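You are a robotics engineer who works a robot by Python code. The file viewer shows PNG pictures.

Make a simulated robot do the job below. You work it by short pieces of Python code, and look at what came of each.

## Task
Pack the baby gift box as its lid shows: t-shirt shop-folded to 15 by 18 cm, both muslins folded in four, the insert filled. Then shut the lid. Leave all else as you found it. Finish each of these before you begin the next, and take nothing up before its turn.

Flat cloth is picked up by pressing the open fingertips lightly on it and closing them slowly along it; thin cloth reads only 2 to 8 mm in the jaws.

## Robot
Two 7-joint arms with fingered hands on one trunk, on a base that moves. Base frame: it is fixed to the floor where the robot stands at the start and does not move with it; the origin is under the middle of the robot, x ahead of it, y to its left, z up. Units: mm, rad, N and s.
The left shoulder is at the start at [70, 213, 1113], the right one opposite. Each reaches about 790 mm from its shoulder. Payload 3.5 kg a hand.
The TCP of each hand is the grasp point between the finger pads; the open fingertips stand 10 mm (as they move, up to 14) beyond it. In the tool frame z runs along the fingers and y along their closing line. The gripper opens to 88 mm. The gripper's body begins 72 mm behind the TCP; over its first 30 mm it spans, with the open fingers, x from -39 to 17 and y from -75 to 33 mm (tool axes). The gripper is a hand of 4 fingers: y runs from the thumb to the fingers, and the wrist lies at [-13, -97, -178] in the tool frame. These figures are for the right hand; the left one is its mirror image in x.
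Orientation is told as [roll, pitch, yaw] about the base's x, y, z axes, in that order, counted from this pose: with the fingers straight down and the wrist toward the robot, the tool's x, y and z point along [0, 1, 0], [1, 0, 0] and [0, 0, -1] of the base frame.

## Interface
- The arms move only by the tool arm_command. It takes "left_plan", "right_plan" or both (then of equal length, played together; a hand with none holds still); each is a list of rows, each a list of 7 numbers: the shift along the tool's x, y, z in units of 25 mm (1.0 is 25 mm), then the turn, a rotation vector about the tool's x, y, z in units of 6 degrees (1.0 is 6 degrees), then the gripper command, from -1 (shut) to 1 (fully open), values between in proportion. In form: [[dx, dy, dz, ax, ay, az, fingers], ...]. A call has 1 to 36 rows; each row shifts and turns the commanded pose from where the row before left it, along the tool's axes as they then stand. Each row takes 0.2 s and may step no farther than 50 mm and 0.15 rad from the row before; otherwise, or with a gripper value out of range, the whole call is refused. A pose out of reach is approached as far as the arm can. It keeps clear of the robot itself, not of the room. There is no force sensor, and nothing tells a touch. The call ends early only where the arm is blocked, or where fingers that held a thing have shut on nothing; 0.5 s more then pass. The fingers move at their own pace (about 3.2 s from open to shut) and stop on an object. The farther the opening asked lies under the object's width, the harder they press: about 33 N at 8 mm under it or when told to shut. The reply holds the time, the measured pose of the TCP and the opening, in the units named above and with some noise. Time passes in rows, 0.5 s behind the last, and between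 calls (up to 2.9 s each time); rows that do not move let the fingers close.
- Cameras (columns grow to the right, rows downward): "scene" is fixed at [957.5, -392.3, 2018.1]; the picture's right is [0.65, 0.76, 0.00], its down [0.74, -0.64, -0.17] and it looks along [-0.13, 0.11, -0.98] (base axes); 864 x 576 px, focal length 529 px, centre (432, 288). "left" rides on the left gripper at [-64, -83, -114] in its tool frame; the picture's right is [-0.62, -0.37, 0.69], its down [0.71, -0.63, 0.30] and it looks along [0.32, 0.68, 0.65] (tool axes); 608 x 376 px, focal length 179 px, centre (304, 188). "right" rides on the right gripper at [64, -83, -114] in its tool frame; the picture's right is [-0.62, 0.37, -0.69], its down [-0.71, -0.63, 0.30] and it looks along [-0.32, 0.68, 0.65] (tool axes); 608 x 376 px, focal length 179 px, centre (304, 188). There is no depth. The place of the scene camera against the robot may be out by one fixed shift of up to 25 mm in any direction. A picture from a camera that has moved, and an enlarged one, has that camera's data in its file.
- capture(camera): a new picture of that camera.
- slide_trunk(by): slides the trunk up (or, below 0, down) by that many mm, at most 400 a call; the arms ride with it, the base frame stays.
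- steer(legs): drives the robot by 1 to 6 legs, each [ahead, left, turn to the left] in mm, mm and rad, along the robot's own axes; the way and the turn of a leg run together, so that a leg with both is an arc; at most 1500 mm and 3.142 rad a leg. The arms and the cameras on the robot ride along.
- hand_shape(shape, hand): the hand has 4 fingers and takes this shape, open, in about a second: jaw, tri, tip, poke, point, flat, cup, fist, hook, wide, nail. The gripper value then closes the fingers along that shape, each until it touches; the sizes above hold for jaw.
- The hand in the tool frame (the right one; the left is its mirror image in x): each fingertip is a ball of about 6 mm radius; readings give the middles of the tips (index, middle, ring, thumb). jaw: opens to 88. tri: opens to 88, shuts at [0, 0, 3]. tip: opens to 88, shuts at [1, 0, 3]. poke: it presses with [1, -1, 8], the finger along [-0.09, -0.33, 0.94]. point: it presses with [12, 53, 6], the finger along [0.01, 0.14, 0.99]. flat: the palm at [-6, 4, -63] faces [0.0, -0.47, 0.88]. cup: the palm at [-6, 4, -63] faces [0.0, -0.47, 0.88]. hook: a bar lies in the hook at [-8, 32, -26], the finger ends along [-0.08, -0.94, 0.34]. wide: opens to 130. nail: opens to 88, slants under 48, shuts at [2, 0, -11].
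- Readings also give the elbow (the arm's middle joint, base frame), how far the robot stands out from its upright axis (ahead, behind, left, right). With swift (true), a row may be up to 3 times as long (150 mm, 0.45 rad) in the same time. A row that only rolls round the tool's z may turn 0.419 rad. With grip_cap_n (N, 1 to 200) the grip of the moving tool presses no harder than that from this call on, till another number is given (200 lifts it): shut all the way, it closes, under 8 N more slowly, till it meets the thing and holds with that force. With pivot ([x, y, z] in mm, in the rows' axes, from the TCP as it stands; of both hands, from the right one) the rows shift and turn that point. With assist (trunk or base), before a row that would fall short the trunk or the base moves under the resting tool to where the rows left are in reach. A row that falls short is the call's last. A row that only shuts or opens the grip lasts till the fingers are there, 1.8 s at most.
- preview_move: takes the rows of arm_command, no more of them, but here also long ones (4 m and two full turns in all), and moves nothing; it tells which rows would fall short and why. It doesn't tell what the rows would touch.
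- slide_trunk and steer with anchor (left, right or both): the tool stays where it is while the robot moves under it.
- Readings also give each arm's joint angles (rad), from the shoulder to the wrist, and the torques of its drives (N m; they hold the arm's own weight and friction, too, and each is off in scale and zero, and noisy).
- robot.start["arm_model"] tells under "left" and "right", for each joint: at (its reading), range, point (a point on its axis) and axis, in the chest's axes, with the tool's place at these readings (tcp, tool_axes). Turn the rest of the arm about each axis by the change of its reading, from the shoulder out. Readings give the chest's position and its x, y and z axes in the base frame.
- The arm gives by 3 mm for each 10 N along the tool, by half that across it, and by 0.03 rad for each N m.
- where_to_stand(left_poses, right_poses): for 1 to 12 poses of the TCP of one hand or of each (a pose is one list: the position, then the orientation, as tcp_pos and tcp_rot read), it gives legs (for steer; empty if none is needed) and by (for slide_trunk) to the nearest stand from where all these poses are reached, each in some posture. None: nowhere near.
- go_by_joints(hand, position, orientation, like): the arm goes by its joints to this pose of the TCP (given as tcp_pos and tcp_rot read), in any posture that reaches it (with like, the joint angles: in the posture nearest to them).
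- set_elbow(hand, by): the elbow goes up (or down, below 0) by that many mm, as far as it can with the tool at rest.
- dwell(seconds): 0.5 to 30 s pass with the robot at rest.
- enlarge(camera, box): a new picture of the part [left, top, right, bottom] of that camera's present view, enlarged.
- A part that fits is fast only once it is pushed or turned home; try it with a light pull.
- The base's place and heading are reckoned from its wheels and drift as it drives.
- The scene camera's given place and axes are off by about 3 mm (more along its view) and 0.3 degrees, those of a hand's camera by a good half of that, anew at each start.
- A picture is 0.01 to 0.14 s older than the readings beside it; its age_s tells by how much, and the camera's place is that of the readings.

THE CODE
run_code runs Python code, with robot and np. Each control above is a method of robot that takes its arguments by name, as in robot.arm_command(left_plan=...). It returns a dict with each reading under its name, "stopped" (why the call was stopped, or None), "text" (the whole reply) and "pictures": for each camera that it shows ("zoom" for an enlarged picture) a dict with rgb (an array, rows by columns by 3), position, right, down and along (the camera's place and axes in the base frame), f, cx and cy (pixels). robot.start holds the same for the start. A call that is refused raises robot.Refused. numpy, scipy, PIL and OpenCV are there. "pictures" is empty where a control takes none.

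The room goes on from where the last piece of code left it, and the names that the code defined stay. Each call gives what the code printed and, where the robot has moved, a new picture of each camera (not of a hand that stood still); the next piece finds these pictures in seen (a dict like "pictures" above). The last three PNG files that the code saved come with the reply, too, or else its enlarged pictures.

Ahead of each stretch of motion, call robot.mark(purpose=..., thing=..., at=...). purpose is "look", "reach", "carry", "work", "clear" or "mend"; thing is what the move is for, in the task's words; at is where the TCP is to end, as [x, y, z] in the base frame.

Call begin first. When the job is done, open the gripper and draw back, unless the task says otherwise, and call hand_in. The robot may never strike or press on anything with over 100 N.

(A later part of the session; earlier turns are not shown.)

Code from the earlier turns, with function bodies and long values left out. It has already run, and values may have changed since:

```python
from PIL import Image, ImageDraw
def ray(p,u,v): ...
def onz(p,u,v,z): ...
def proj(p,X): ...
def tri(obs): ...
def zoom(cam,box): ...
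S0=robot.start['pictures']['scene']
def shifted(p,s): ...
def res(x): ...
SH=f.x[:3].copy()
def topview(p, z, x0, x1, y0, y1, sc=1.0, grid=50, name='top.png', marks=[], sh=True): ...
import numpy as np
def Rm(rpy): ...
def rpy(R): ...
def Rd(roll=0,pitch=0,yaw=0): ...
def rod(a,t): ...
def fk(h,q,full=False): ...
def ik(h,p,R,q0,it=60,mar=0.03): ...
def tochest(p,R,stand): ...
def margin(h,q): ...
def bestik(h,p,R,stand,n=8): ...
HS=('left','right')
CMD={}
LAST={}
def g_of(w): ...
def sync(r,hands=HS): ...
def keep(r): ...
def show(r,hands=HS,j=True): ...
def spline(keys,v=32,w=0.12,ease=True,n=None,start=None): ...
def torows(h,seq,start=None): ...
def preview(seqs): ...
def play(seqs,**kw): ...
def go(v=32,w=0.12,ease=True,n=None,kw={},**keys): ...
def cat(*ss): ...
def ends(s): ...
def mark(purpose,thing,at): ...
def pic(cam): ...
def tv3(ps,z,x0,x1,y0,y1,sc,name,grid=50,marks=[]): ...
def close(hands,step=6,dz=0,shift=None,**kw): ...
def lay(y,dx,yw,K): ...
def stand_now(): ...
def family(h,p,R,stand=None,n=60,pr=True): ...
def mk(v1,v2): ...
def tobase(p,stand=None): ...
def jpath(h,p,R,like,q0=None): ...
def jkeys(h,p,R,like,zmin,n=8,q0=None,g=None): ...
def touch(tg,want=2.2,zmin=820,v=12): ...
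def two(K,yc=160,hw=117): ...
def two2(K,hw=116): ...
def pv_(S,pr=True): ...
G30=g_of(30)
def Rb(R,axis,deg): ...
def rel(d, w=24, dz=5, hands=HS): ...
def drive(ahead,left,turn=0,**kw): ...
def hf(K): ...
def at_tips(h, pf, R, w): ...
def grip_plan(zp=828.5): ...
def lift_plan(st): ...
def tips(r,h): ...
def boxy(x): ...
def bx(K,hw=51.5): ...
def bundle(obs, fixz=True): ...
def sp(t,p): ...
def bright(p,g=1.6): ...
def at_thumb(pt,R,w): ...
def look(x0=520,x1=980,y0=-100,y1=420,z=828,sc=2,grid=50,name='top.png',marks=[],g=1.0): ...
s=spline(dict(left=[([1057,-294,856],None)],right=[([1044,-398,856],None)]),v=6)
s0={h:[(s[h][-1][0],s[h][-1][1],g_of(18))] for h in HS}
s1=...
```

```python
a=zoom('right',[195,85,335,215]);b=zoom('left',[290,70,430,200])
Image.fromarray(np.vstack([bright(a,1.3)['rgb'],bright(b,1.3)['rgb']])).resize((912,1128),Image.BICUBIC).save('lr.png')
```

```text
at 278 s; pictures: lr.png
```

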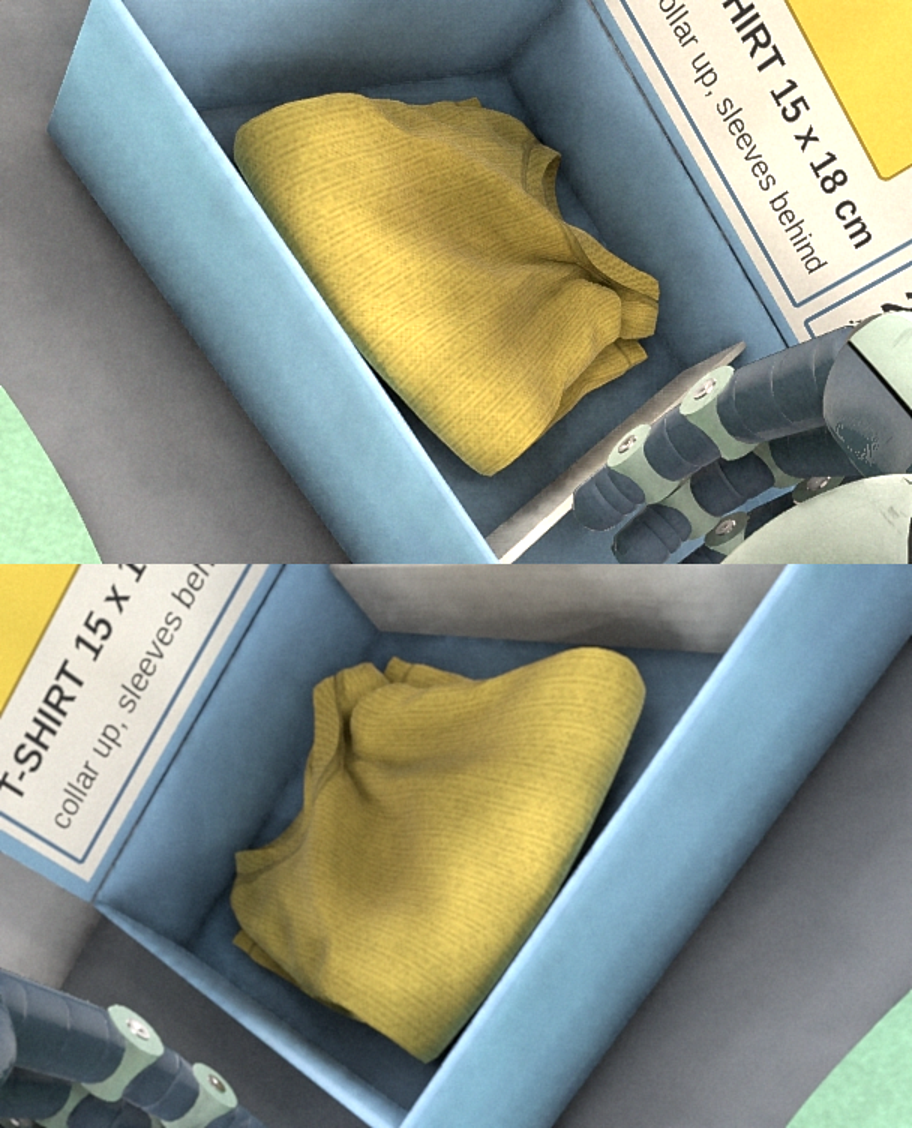

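```python
import inspect
p=pic('scene')
from PIL import Image
Image.fromarray(p['rgb']).resize((1728,1152),Image.LANCZOS).save('scene.png')
```

```text
at 278 s; pictures: scene.png
```

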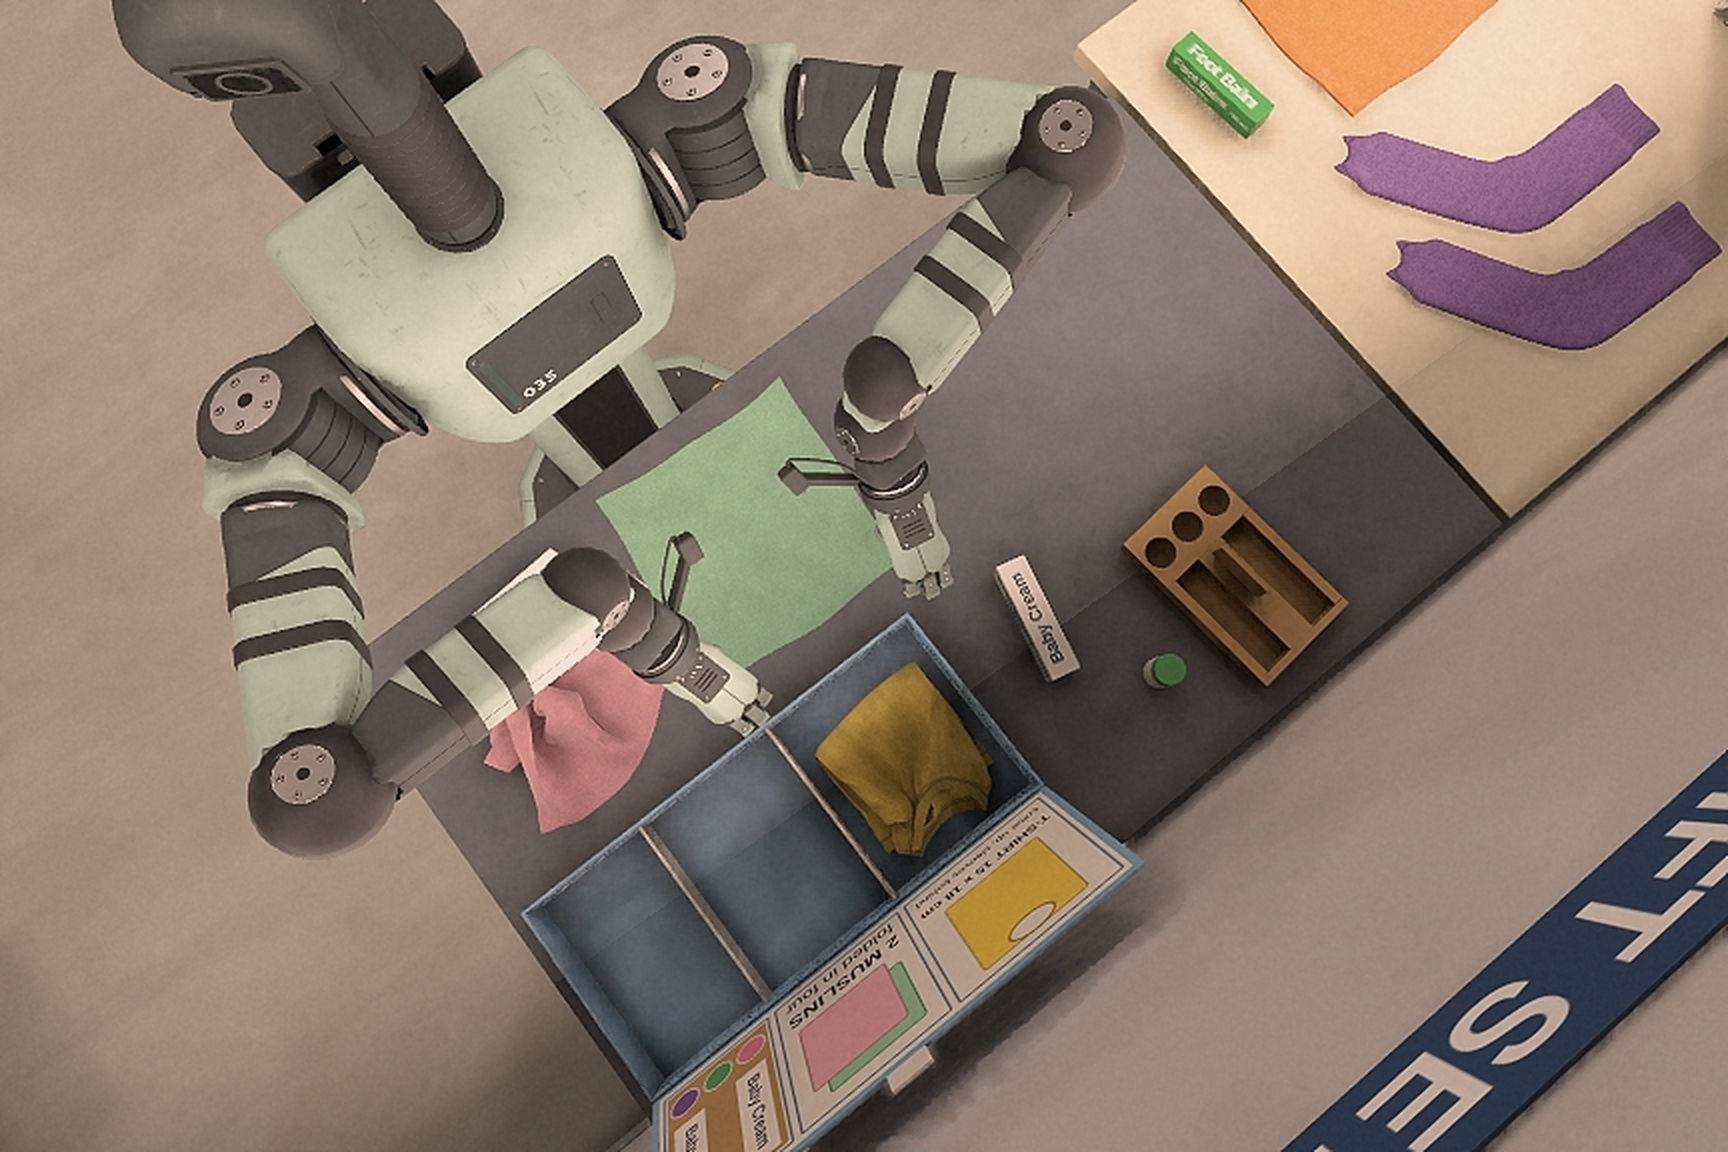

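```python
a=look(820,1130,-480,-220,z=840,sc=3.5,grid=25,name='top.png',g=1.5)
pl=pic('left');pr=pic('right')
Image.fromarray(np.vstack([bright(pl,1.3)['rgb'],bright(pr,1.3)['rgb']])).resize((1216,1504),Image.LANCZOS).save('hands.png')
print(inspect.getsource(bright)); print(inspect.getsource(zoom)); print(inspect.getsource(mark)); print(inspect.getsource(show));
print(LAST.keys())
```

```text
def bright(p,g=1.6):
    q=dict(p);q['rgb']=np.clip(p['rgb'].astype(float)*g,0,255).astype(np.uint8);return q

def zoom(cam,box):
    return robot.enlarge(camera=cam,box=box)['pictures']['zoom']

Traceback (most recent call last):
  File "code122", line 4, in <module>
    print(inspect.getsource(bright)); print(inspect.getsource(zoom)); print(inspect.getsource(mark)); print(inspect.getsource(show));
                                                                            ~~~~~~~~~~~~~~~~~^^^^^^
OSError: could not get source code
at 278 s; pictures: top.png, hands.png
```

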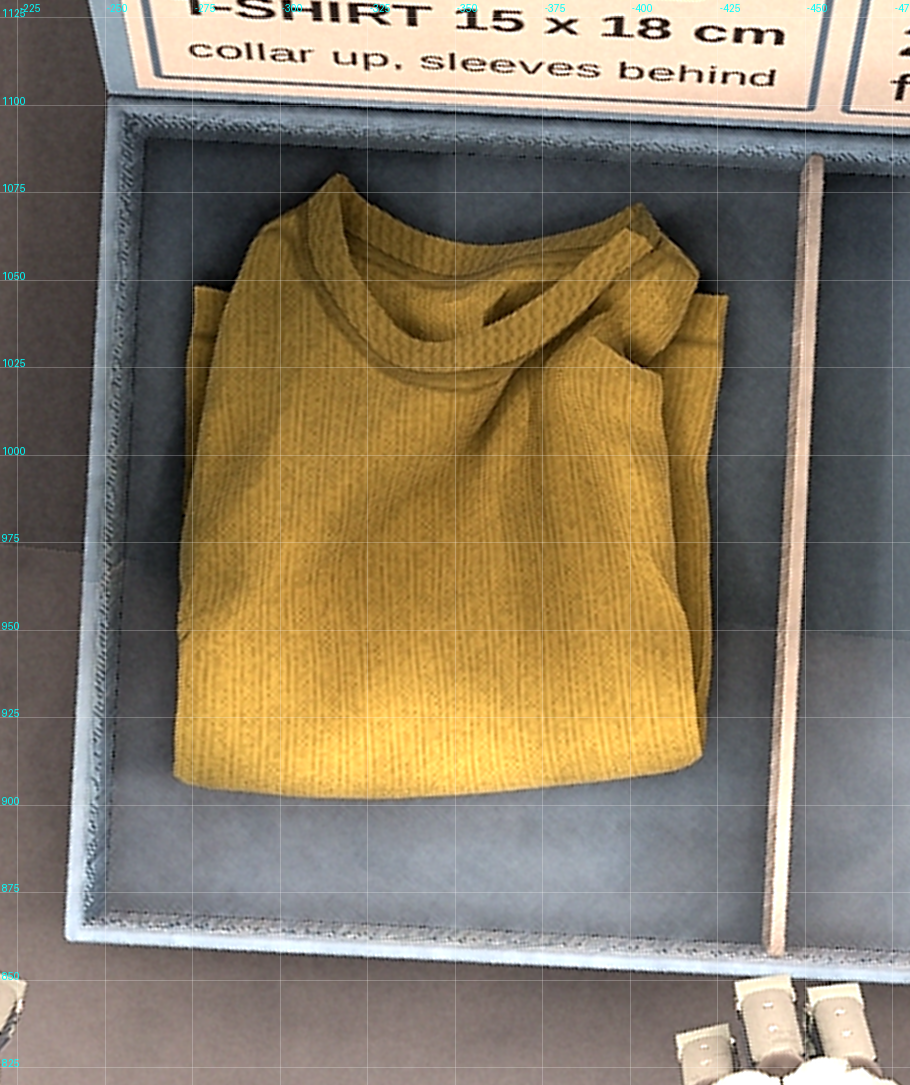

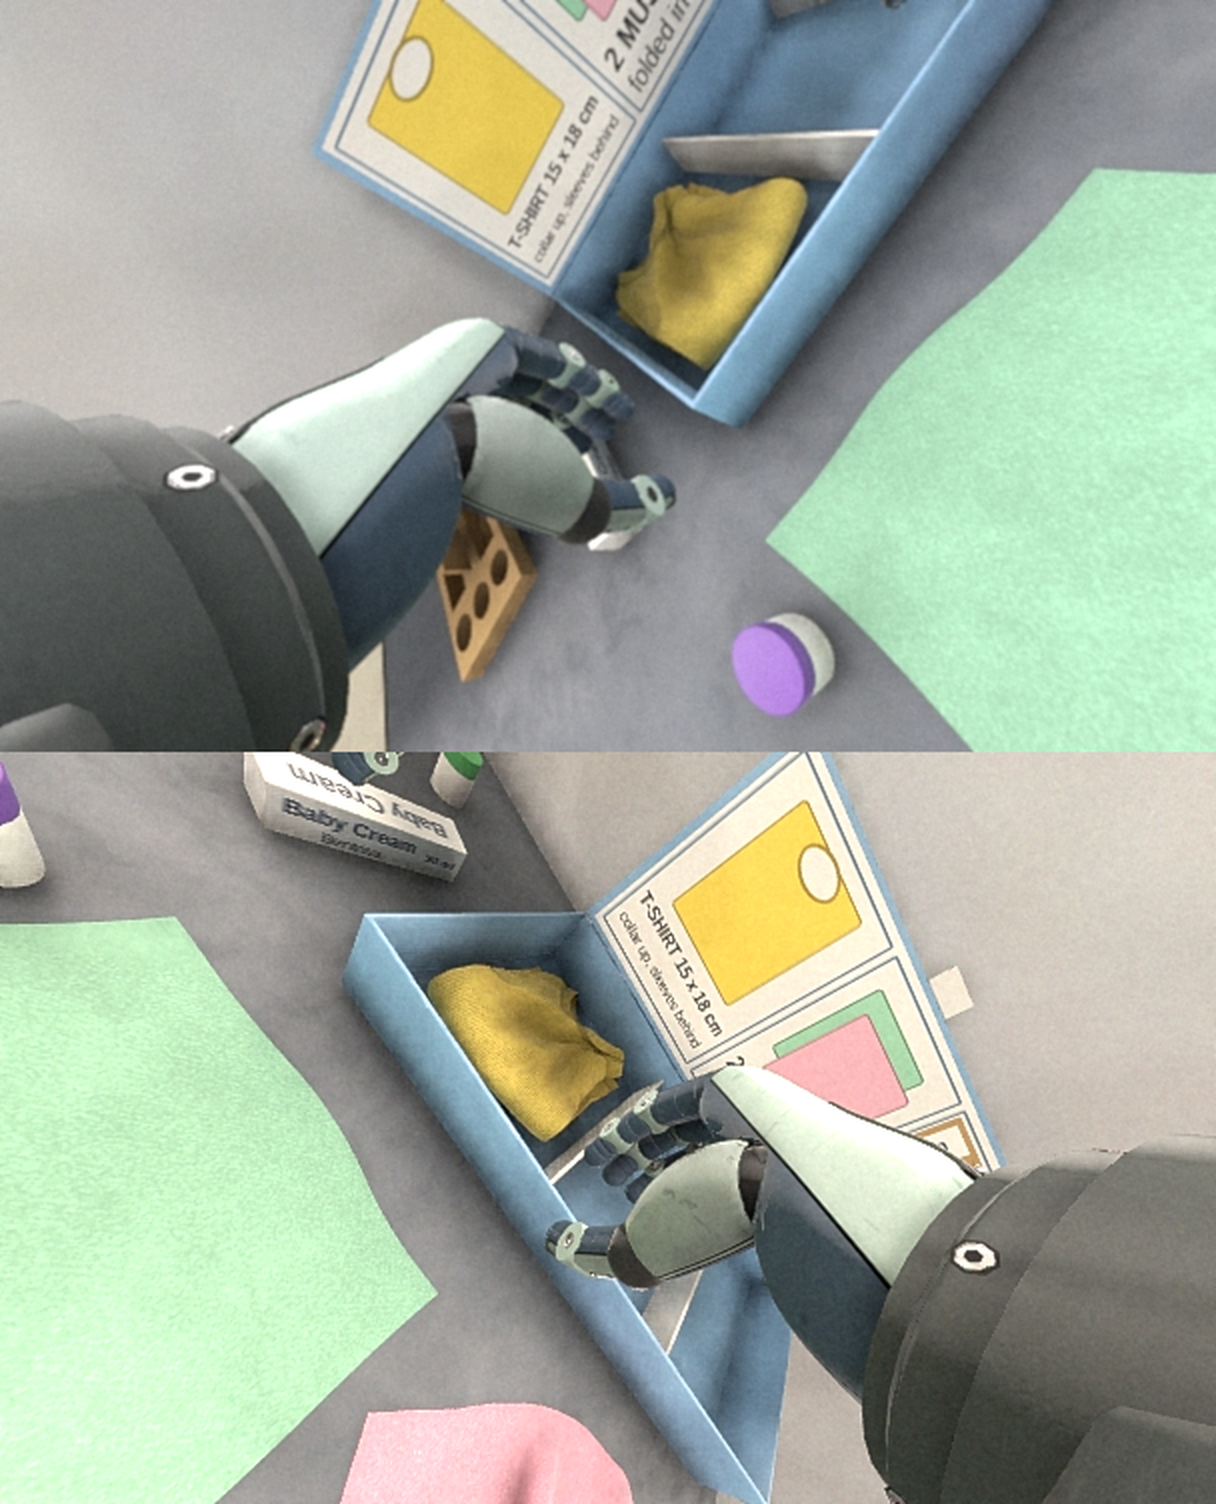

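```python
zl=zoom('left',[295,75,425,195]);zr=zoom('right',[200,90,330,210])
Image.fromarray(bright(zl,1.4)['rgb']).save('zl.png');Image.fromarray(bright(zr,1.4)['rgb']).save('zr.png')
print(zl['rgb'].shape, zl['position'], zr['position'])
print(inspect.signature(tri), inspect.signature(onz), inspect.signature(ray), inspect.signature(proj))
print(LAST.keys())
```

```text
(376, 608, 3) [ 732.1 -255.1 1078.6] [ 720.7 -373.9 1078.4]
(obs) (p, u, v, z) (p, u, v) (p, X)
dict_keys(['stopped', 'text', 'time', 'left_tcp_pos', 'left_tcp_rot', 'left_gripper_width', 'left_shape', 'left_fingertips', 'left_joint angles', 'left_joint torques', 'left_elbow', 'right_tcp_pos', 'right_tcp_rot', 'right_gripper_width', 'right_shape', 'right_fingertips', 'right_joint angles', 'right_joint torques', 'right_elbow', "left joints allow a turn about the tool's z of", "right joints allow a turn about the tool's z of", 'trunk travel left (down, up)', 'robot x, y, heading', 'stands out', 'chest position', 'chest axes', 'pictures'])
at 278 s; pictures: zl.png, zr.png
```

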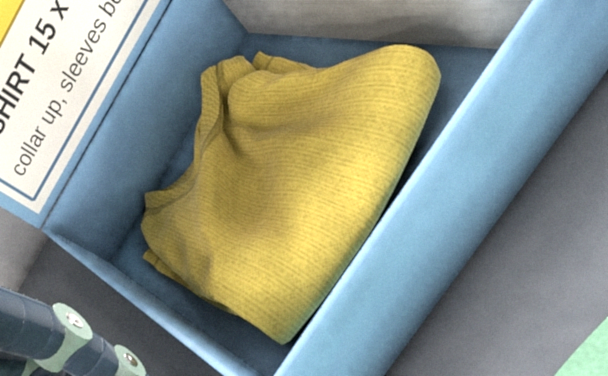

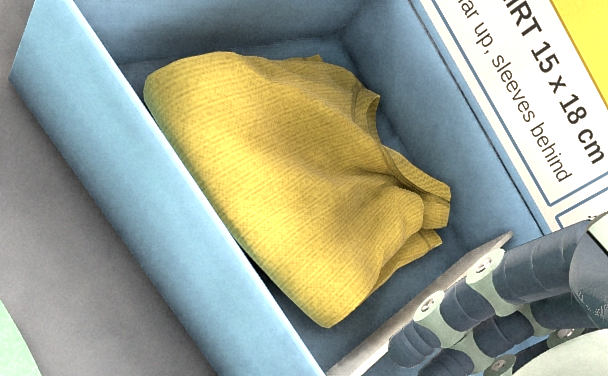

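```python
def ony(p,u,v,y):
    o=np.array(p['position']);P=onz(p,u,v,830);t=(y-o[1])/(P[1]-o[1]);return (o+(P-o)*t).round(1)
for uv in [(300,66),(330,68),(360,54),(395,44),(425,52),(440,75)]: print('L',uv,ony(zl,*uv,-416+11),ony(zl,*uv,-408+11))
for uv in [(145,92),(155,70),(185,57),(220,52),(260,57),(300,58)]: print('R',uv,ony(zr,*uv,-271+7),ony(zr,*uv,-277+7))
```

```text
L (300, 66) [ 995.1 -405.   849.2] [ 981.  -397.   861.4]
L (330, 68) [ 973.  -405.   848.8] [ 960.2 -397.   861. ]
L (360, 54) [ 946.4 -405.   861.4] [ 934.9 -397.   873. ]
L (395, 44) [ 922.7 -405.   869.2] [ 912.5 -397.   880.4]
L (425, 52) [ 909.4 -405.   864. ] [ 900.  -397.   875.4]
L (440, 75) [ 907.9 -405.   847.8] [ 898.6 -397.   860.1]
R (145, 92) [ 917.6 -264.   825.3] [ 906.8 -270.   839.1]
R (155, 70) [ 914.2 -264.   845.8] [ 903.7 -270.   858.5]
R (185, 57) [ 929.3 -264.   852.2] [ 917.9 -270.   864.5]
R (220, 52) [ 954.4 -264.   849.7] [ 941.6 -270.   862.2]
R (260, 57) [ 997.5 -264.   833.1] [ 982.4 -270.   846.5]
R (300, 58) [1049.4 -264.   817.5] [1031.5 -270.   831.7]
at 278 s; pictures: none, as the robot has not moved
```

```python
R=Rd(0,0,25)
S=spline(dict(right=[((880,-400,945),Rd(0,0,18),g_of(26)),((922,-378,905),R,g_of(24)),((926,-376,870),R,g_of(24))]),v=30)
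if pv_(S):
    mark('work','t-shirt',[926,-376,843])
    r=play(S)
    r=go(v=12,right=[((926,-376,843),R,g_of(24))])
    print(r['right_tcp_pos'])
    a=zoom('left',[295,75,425,195]);Image.fromarray(bright(a,1.4)['rgb']).save('zl.png')
    r=go(v=30,right=[((924,-378,900),R,g_of(26)),((880,-400,945),Rd(0,0,18),G30),((815,-425,960),Rd(0,0,10),G30)])
    zl2=zoom('left',[295,75,425,195]);Image.fromarray(bright(zl2,1.4)['rgb']).save('zl2.png')
    a=look(820,1130,-480,-220,z=840,sc=3,grid=25,name='top.png',g=1.5)
```

```text
8 rows: every row is in reach
[925.2, -374.3, 844.4]
at 284 s; pictures: scene, right, zl.png, zl2.png, top.png
```

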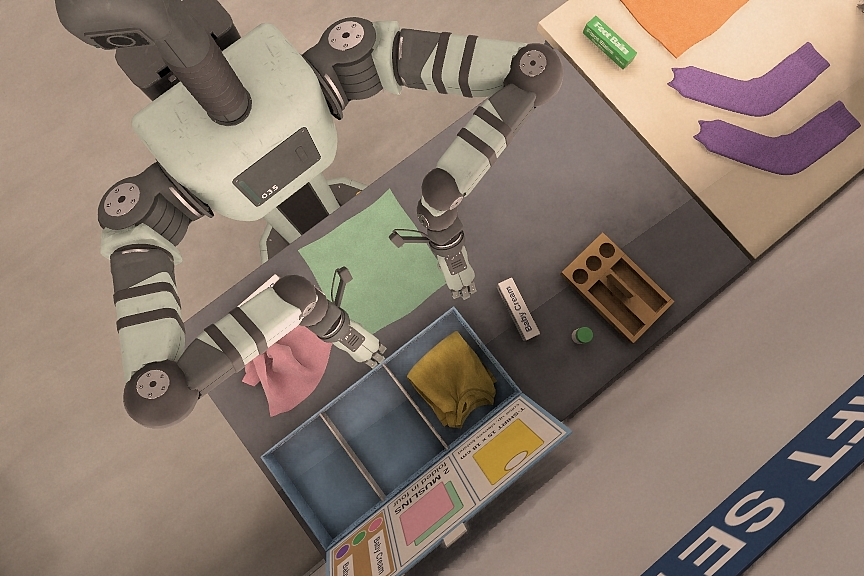

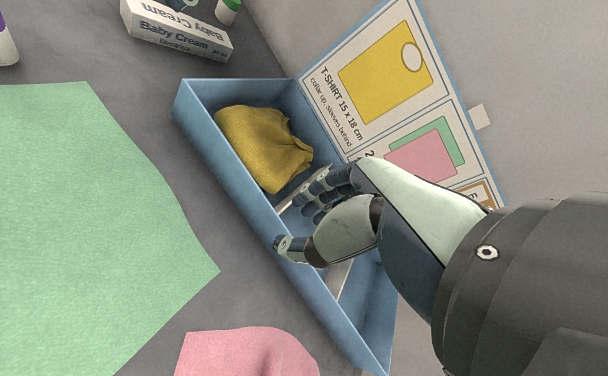

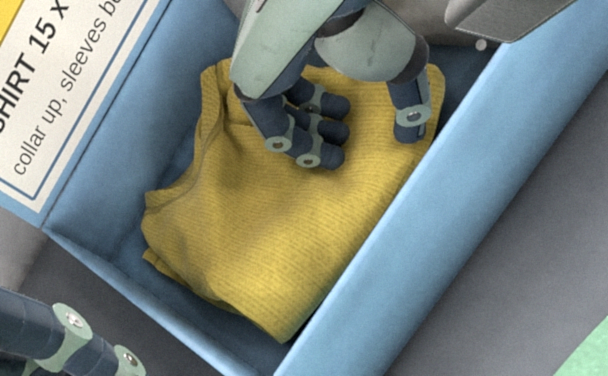

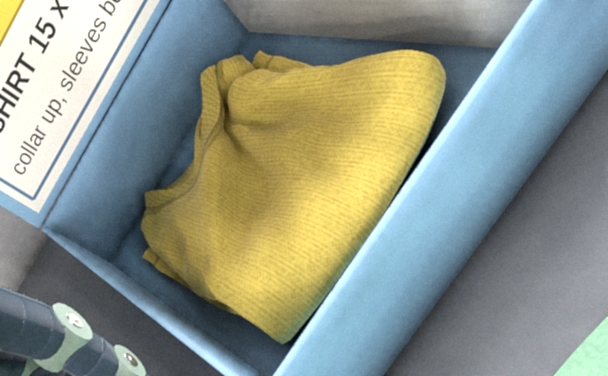

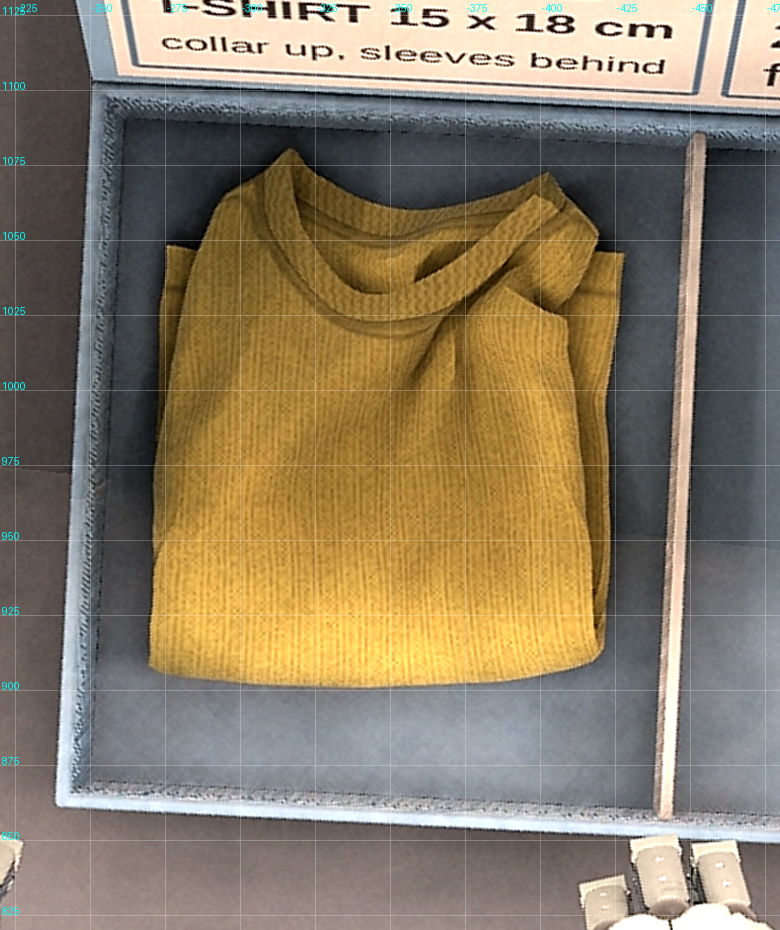

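```python
pl=pic('left');pr=pic('right')
tv3([(pl,False),(pr,False),(pic('scene'),True)],823,480,860,-520,-100,1.3,'top.png',50)
for st in [(150,-305,-0.021,1210),(180,-305,-0.021,1210),(200,-305,-0.021,1210)]:
    print(st)
    for h,p,R in [('left',(800,-200,828),Rd(0,0,-12)),('right',(778,-430,828),Rd(0,0,2)),('left',(535,-170,845),Rd(0,0,-12)),('right',(512,-402,845),Rd(0,0,2)),('left',(670,-185,935),Rd(0,0,-12)),('right',(612,-175,828),Rd(0,0,84)),('right',(585,-440,845),Rd(0,0,84))]:
        print('  ',h,p,bestik(h,np.array(p,float),R,st))
```

```text
(150, -305, -0.021, 1210)
   left (800, -200, 828) (np.float64(0.7056872142278753), array([ 1.46,  0.3 ,  1.11,  1.04,  0.56,  0.22, -0.99]))
   right (778, -430, 828) (np.float64(0.665600488142156), array([ 1.54,  0.26,  0.96,  1.16,  0.58,  0.3 , -0.68]))
   left (535, -170, 845) (np.float64(0.2157091231277355), array([ 1.91,  0.33,  0.43,  2.3 ,  0.37,  0.94, -0.28]))
   right (512, -402, 845) (np.float64(0.21743558850272304), array([ 0.37,  0.69,  1.96,  2.3 , -0.31,  1.52, -2.21]))
   left (670, -185, 935) (np.float64(0.5596777230247849), array([ 2.11,  0.39,  0.62,  1.95,  0.52,  0.38, -0.37]))
   right (612, -175, 828) (np.float64(0.3574529415106025), array([ 1.48, -0.04,  1.05,  1.21,  0.4 , -0.18, -1.66]))
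   right (585, -440, 845) (np.float64(0.7841308803649829), array([ 1.45,  0.81,  1.24,  1.73,  0.63, -0.22, -2.14]))
(180, -305, -0.021, 1210)
   left (800, -200, 828) (np.float64(0.7310190486324208), array([ 1.15,  0.46,  1.75,  1.2 ,  0.74,  0.57, -1.38]))
   right (778, -430, 828) (np.float64(0.6904134050226893), array([ 1.61,  0.29,  0.85,  1.35,  0.56,  0.37, -0.55]))
   left (535, -170, 845) (np.float64(0.15030157497056829), array([ 0.83,  0.87,  1.83,  2.36,  1.24,  1.14, -0.65]))
   right (512, -402, 845) (np.float64(0.14714500739521713), array([ 1.84, -0.25,  0.58,  2.36,  1.12,  0.9 ,  0.97]))
   left (670, -185, 935) (np.float64(0.4525807993694495), array([ 1.94,  0.6 ,  0.94,  2.06,  0.81,  0.52, -0.43]))
   right (612, -175, 828) (np.float64(0.47162438260317935), array([ 1.18,  0.07,  1.58,  1.29,  0.82,  0.13, -2.02]))
   right (585, -440, 845) (np.float64(0.6294118047451187), array([ 1.81,  0.68,  0.61,  1.88,  0.14, -0.2 , -1.92]))
(200, -305, -0.021, 1210)
   left (800, -200, 828) (np.float64(0.8015815792541895), array([ 1.35,  0.49,  1.37,  1.34,  0.66,  0.49, -1.08]))
   right (778, -430, 828) (np.float64(0.6551633616876255), array([ 1.7 ,  0.25,  0.71,  1.46,  0.51,  0.39, -0.41]))
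   left (535, -170, 845) (np.float64(0.09192877731547311), array([ 1.02,  0.83,  1.57,  2.42,  1.33,  1.18, -0.37]))
   right (512, -402, 845) (np.float64(0.10375614315334891), array([ 1.3 ,  0.49,  0.64,  2.41, -1.06,  1.61, -1.89]))
   left (670, -185, 935) (np.float64(0.3747802128429112), array([ 1.9 ,  0.64,  1.  ,  2.14,  0.89,  0.57, -0.39]))
   right (612, -175, 828) (np.float64(0.49387189294846967), array([ 1.25,  0.09,  1.44,  1.41,  0.72,  0.12, -1.89]))
   right (585, -440, 845) (np.float64(0.5531230816162431), array([ 1.8 ,  0.74,  0.65,  1.96,  0.2 , -0.15, -1.95]))
at 284 s; pictures: top.png
```

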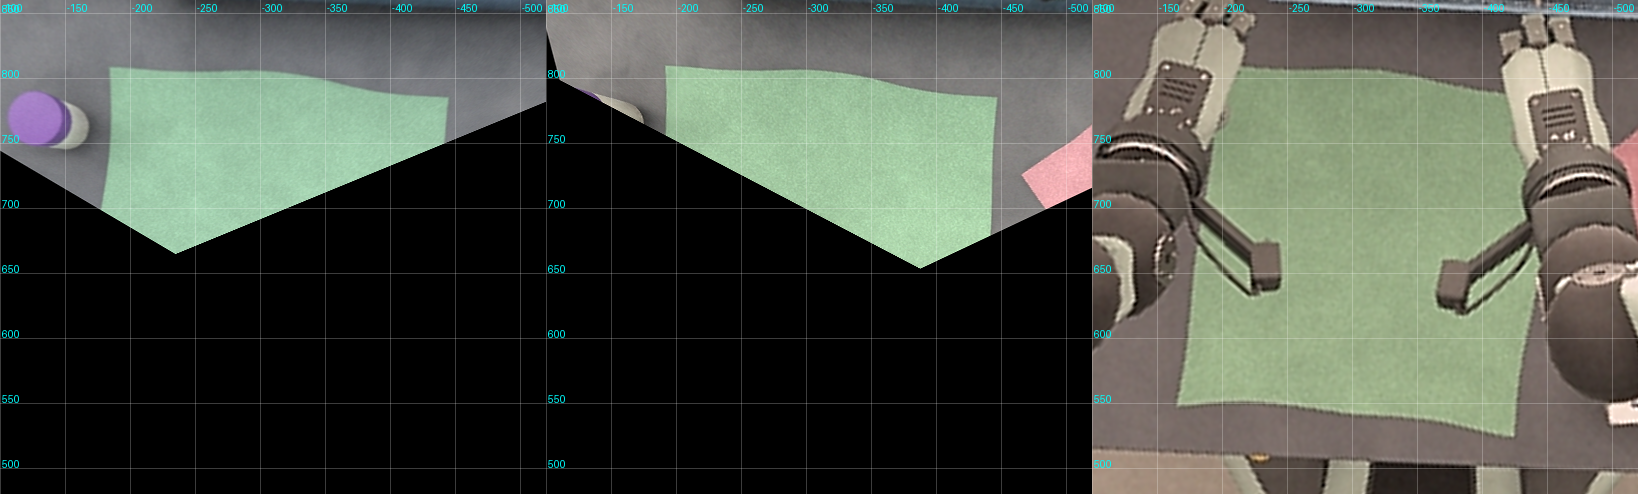

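```python
mark('reach','green muslin',[800,-205,828])
r=drive(-245,25,0,anchor='both')
print(r['text'][:1500])
```

```text
t 289.1 stopped None base [152.4, -305.8, -0.018] chest z 1211.4
  left [ 835.  -211.7  964.4] [ -0.1   0.  -14.7] w 27.0 err [0. 0. 0.] 0.0
  right [ 820.4 -419.5  959.8] [ 0.   0.  10.1] w 29.5 err [0. 0. 0.] 0.0
time: 289.1
left_tcp_pos: [835.0, -211.7, 964.4]
left_tcp_rot: [-0.002, 0.0, -0.257]
left_gripper_width: 27.0
left_shape: jaw
left_fingertips: [[-5.0, 19.1, 3.8], [8.8, 20.5, 4.3], [23.8, 20.3, 0.0], [-0.2, -22.3, 3.1]]
left_joint angles: [1.693, 0.281, 1.237, 1.007, 0.812, 0.072, -1.028]
left_joint torques: [16.81, -0.32, 5.13, -1.27, -0.74, 0.35, -0.21]
left_elbow: [514.0, -41.1, 1237.9]
right_tcp_pos: [820.4, -419.5, 959.8]
right_tcp_rot: [0.0, 0.0, 0.176]
right_gripper_width: 29.5
right_shape: jaw
right_fingertips: [[4.9, 21.4, 3.9], [-8.9, 21.6, 3.1], [-22.7, 21.3, -0.7], [-0.7, -20.7, 1.8]]
right_joint angles: [1.74, 0.304, 1.147, 1.121, 0.791, 0.105, -0.88]
right_joint torques: [16.6, -0.2, 5.07, -1.96, -0.67, 0.15, 0.0]
right_elbow: [504.0, -585.0, 1248.0]
trunk travel left (down, up): [-775.0, 65.0]
robot x, y, heading: [152.4, -305.8, -0.018]
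stands out: [740.0, 260.0, 340.0, 350.0]
chest position: [155.8, -305.2, 1211.4]
chest axes: [[0.9999, -0.0126, -0.0047], [0.0126, 0.9999, 0.0001], [0.0047, -0.0002, 1.0]]
at 289 s; pictures: scene, right, left
```

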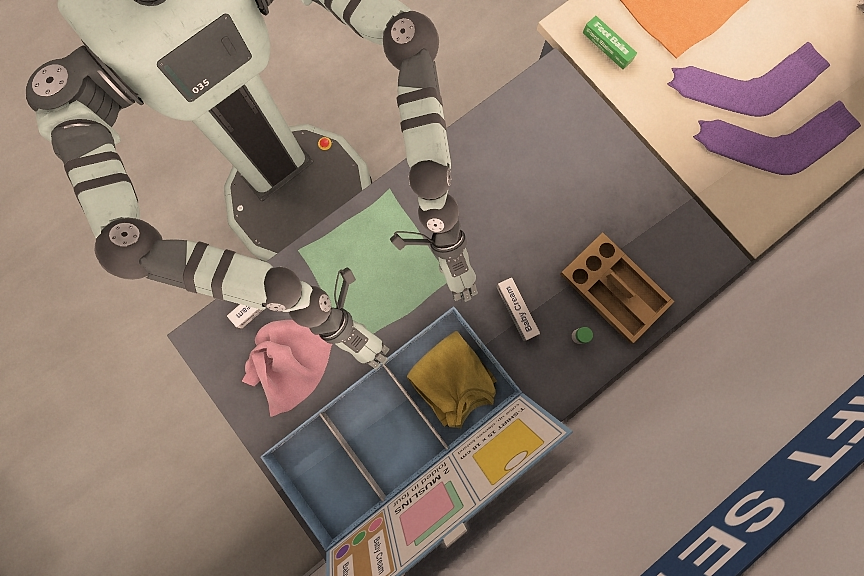

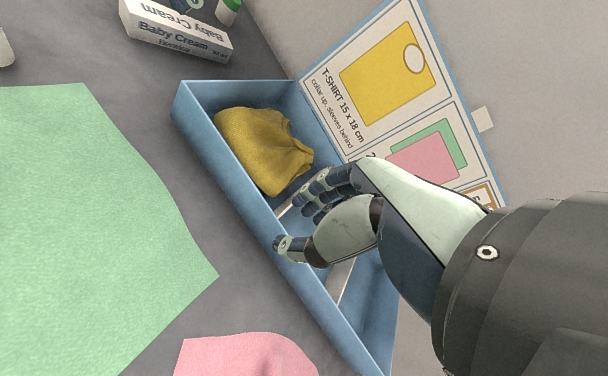

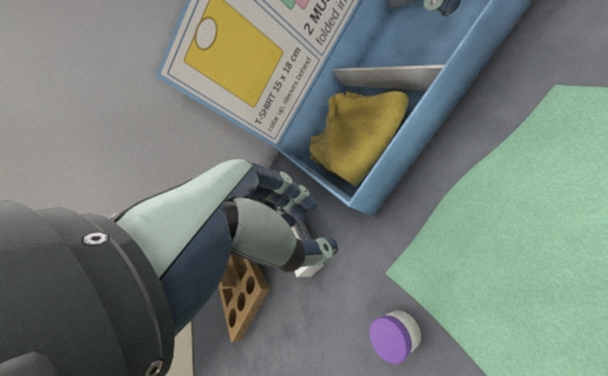

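```python
import cv2
def seg(im,col):
    f=im.astype(float);r,g,b=f[...,0],f[...,1],f[...,2]
    if col=='green': m=(g>r*1.08)&(g>b*1.06)&(g>60)
    else: m=(r>g*1.22)&(b>g*0.86)&(r>90)
    m=cv2.morphologyEx(m.astype(np.uint8),cv2.MORPH_OPEN,np.ones((3,3),np.uint8))
    n,l,st,_=cv2.connectedComponentsWithStats(m)
    if n<2: return m
    return (l==1+np.argmax(st[1:,4])).astype(np.uint8)
def outline(p,sh,col,z,x0,x1,y0,y1,eps=3,sc=2):
    im=topview(p,z,x0,x1,y0,y1,sc,0,None,[],sh);m=seg(im,col)
    c=max(cv2.findContours(m,cv2.RETR_EXTERNAL,cv2.CHAIN_APPROX_NONE)[0],key=len)
    a=cv2.approxPolyDP(c,eps*sc,True)[:,0]
    return np.stack([x1-(a[:,1]+.5)/sc,y1-(a[:,0]+.5)/sc],1).round(0).astype(int).tolist()
pl=pic('left');pr=pic('right');ps=pic('scene')
for n,p,sh in [('L',pl,False),('R',pr,False),('S',ps,True)]:
    print(n,outline(p,sh,'green',823,480,860,-520,-100,2))
tv3([(pl,False),(pr,False)],823,700,880,-480,-120,2.2,'top.png',25)
```

```text
L [[703, -175], [670, -234], [755, -438], [784, -440], [789, -388], [805, -307], [805, -232], [808, -182], [755, -181]]
R [[809, -191], [759, -191], [659, -384], [686, -442], [786, -445], [792, -382], [807, -313]]
S [[806, -214], [790, -207], [783, -209], [772, -208], [758, -195], [713, -191], [683, -225], [684, -237], [679, -248], [650, -249], [640, -243], [643, -236], [640, -237], [637, -222], [669, -188], [672, -190], [671, -183], [598, -177], [552, -169], [554, -212], [551, -255], [544, -295], [540, -361], [527, -421], [574, -426], [626, -438], [642, -434], [655, -435], [683, -446], [683, -441], [676, -435], [671, -436], [658, -427], [657, -422], [635, -403], [622, -384], [627, -365], [631, -365], [632, -360], [641, -358], [669, -366], [669, -388], [699, -427], [707, -429], [712, -425], [721, -424], [733, -429], [749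, -423], [757, -416], [769, -419], [783, -416], [787, -411], [803, -333]]
at 289 s; pictures: top.png
```

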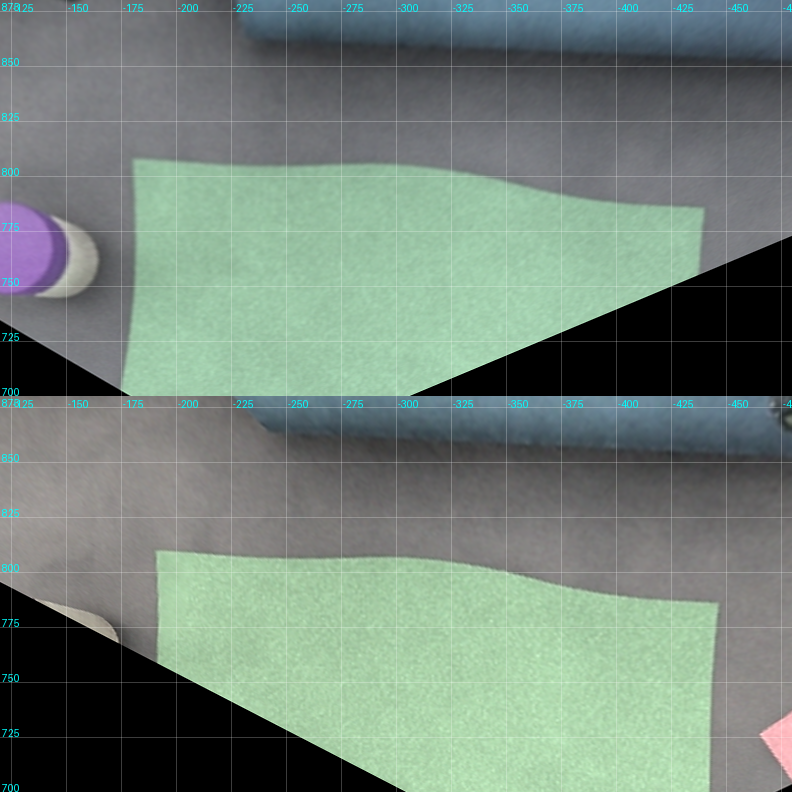

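```python
RL,RR=Rd(0,0,-9),Rd(0,0,-1)
pL=np.array([799,-212,828.]);pR=np.array([780,-415,828.])
S=spline(dict(left=[(pL+[6,0,60],RL,G30),(pL+[0,0,12],RL,G30)],right=[(pR+[8,0,60],RR,G30),(pR+[0,0,12],RR,G30)]))
# test the whole fold too
d=np.array([-250,28,0.])
T=spline(dict(left=[(pL+d*0.25+[0,0,85],RL,-1),(pL+d*0.55+[0,0,105],RL,-1),(pL+d+[0,0,20],RL,-1),(pL+d*1.08+[0,0,25],RL,-1)],right=[(pR+d*0.25+[0,0,85],RR,-1),(pR+d*0.55+[0,0,105],RR,-1),(pR+d+[0,0,20],RR,-1),(pR+d*1.08+[0,0,25],RR,-1)]),start=ends(S))
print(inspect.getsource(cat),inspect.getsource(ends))
pv_(S);pv_(cat(S,T))
```

```text
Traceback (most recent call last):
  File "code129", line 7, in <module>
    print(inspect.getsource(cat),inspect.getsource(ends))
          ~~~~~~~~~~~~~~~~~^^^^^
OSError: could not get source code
at 289 s; pictures: none, as the robot has not moved
```

```python
if pv_(S) and pv_(cat(S,T)):
    mark('reach','green muslin',pL.tolist())
    r=play(S)
    pl=pic('left');pr=pic('right')
    tv3([(pl,False),(pr,False)],823,720,860,-480,-140,2.4,'top.png',25,marks=[tuple(x[:2]) for h in HS for x in tips(r,h)])
    print(tips(r,'left'),tips(r,'right'))
```

```text
6 rows: every row is in reach
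19 rows: every row is in reach
[[ 816.7 -218.9  835.9]
 [ 820.2 -205.5  835.4]
 [ 822.4 -190.6  839.7]
 [ 776.5 -207.6  836.8]] [[ 801.1 -410.8  836.3]
 [ 801.  -424.6  837.2]
 [ 800.5 -438.4  841. ]
 [ 758.9 -415.6  838.5]]
at 291 s; pictures: scene, right, left, top.png
```

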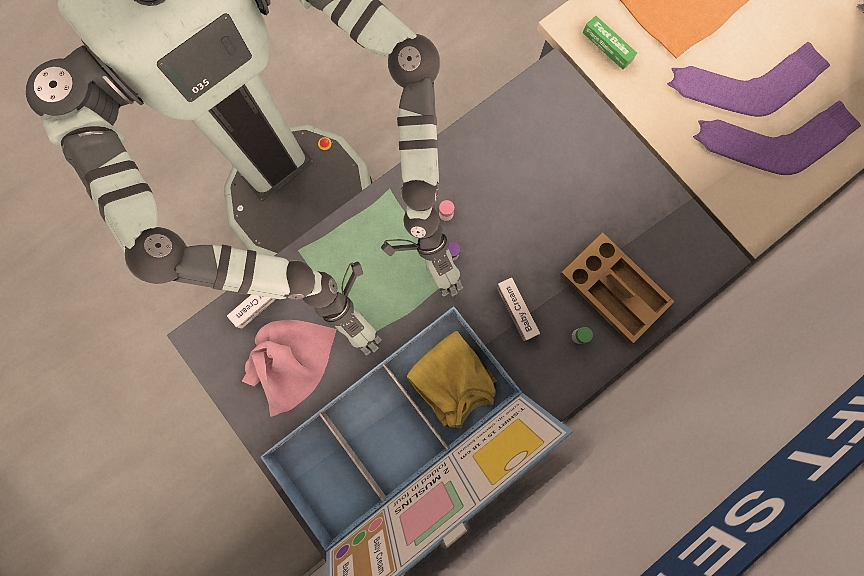

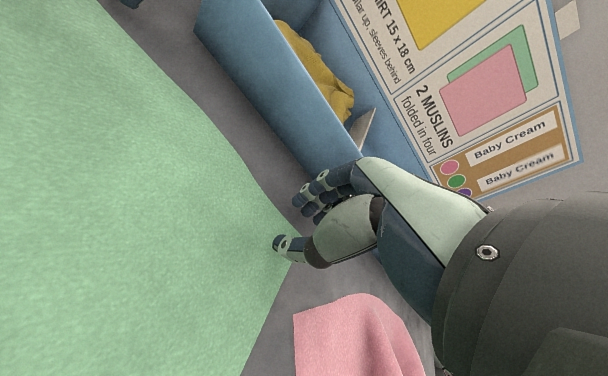

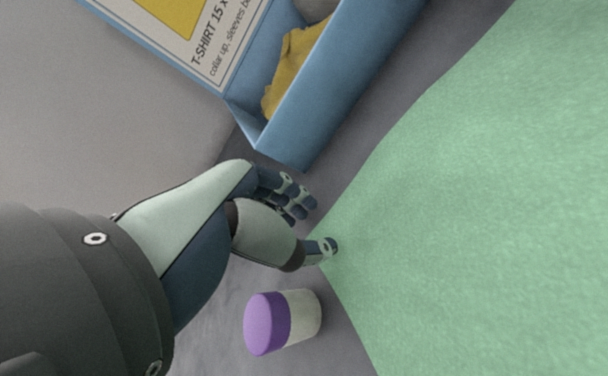

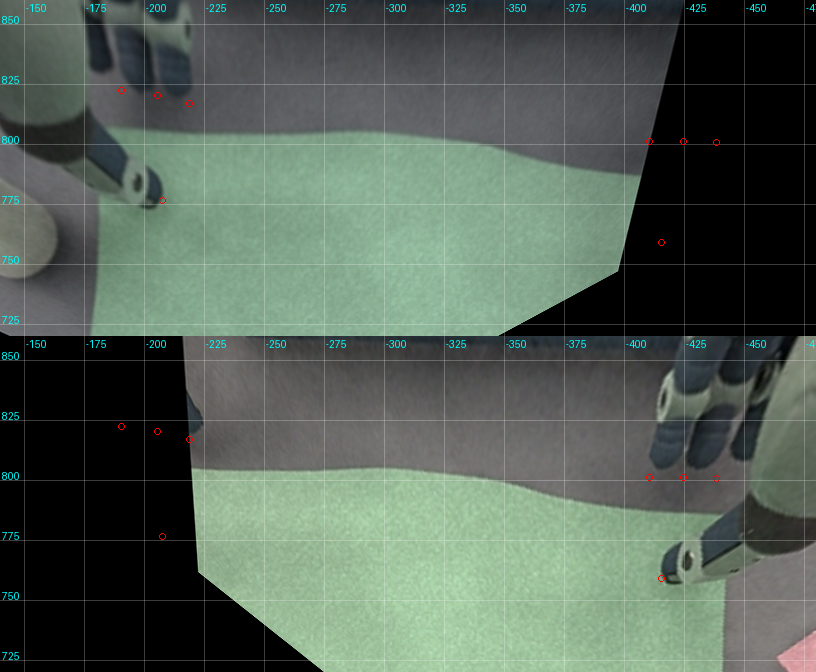

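```python
r=touch({'left':(pL,RL),'right':(pR,RR)})
r=close(HS)
print(r['left_gripper_width'],r['right_gripper_width'])
def hz(name='hands.png',g=1.3,b=45):
    a=zoom('left',[250,165,410,300]);c=zoom('right',[198,165,358,300])
    Image.fromarray(np.hstack([bright(a,g)['rgb'],bright(c,g)['rgb']])).save(name);return a,c
hz()
a=look(480,860,-520,-100,z=823,sc=2,g=1.1)
```

```text
press {'left': np.float64(2.5), 'right': np.float64(1.6)}
press {'left': np.float64(2.4), 'right': np.float64(3.2)}
0.0 3.1
at 299 s; pictures: scene, right, left, hands.png, top.png
```

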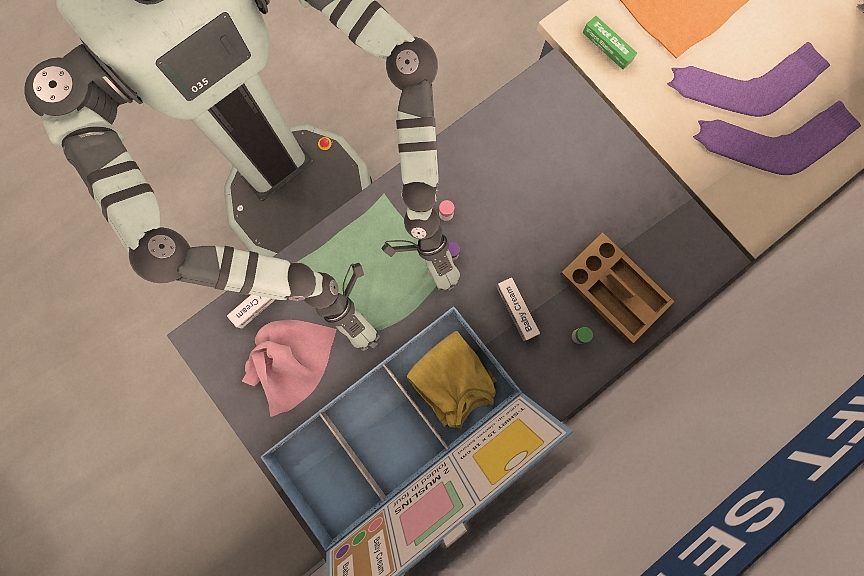

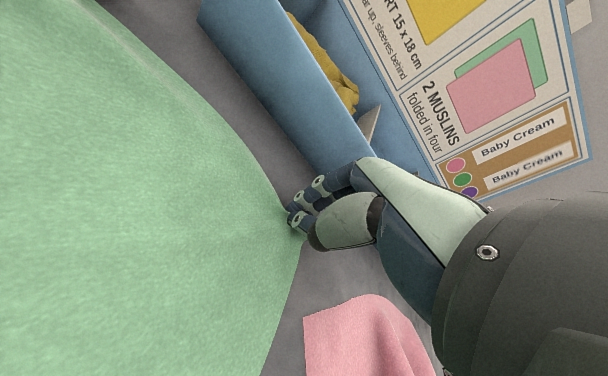

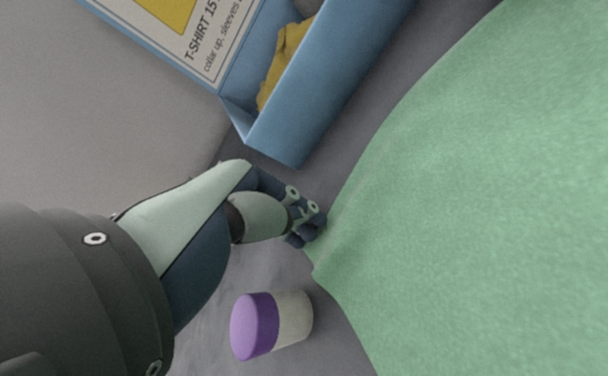

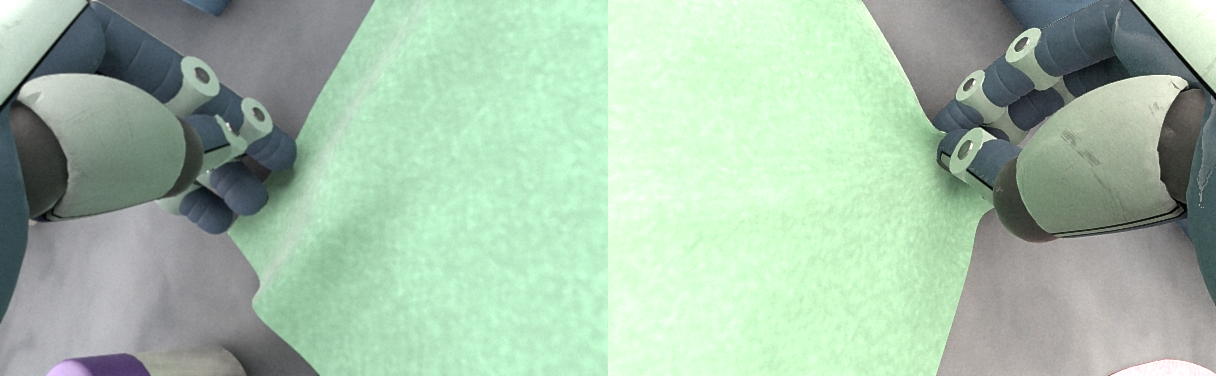

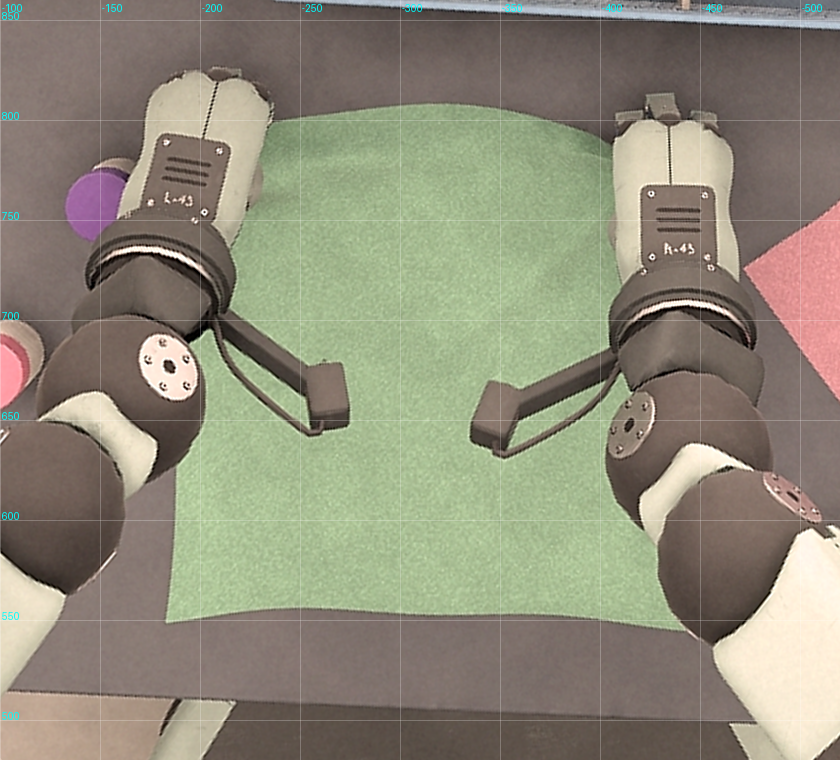

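```python
print(LAST['left_fingertips'],LAST['right_fingertips'],LAST['left_tcp_pos'],CMD['left'][0],LAST['right_tcp_pos'],CMD['right'][0])
print(tips(LAST,'left'))
a=zoom('left',[265,190,365,290]);Image.fromarray(bright(a,1.4)['rgb']).resize((1216,752),Image.LANCZOS).save('zl.png')
a=zoom('right',[250,180,340,260]);Image.fromarray(bright(a,1.1)['rgb']).resize((1216,752),Image.LANCZOS).save('zr.png')
pl=pic('left');pr=pic('right')
tv3([(pl,False),(pr,False)],823,720,860,-480,-140,2.4,'top.png',25,marks=[tuple(x[:2]) for h in HS for x in tips(LAST,h)])
```

```text
[[-5.8, -0.4, 3.0], [8.7, -5.1, -0.7], [23.0, -1.6, -0.4], [1.8, 11.9, -2.6]] [[6.2, 7.5, 3.3], [-7.8, 7.4, 2.7], [-23.1, 2.7, 0.3], [1.1, 2.0, -1.0]] [798.4, -210.8, 829.9] [ 799. -212.  828.] [779.6, -415.2, 829.0] [ 780.  -415.   826.1]
[[ 797.1 -216.5  826.9]
 [ 794.7 -201.4  830.6]
 [ 800.5 -187.8  830.3]
 [ 810.4 -210.9  832.5]]
at 304 s; pictures: zl.png, zr.png, top.png
```

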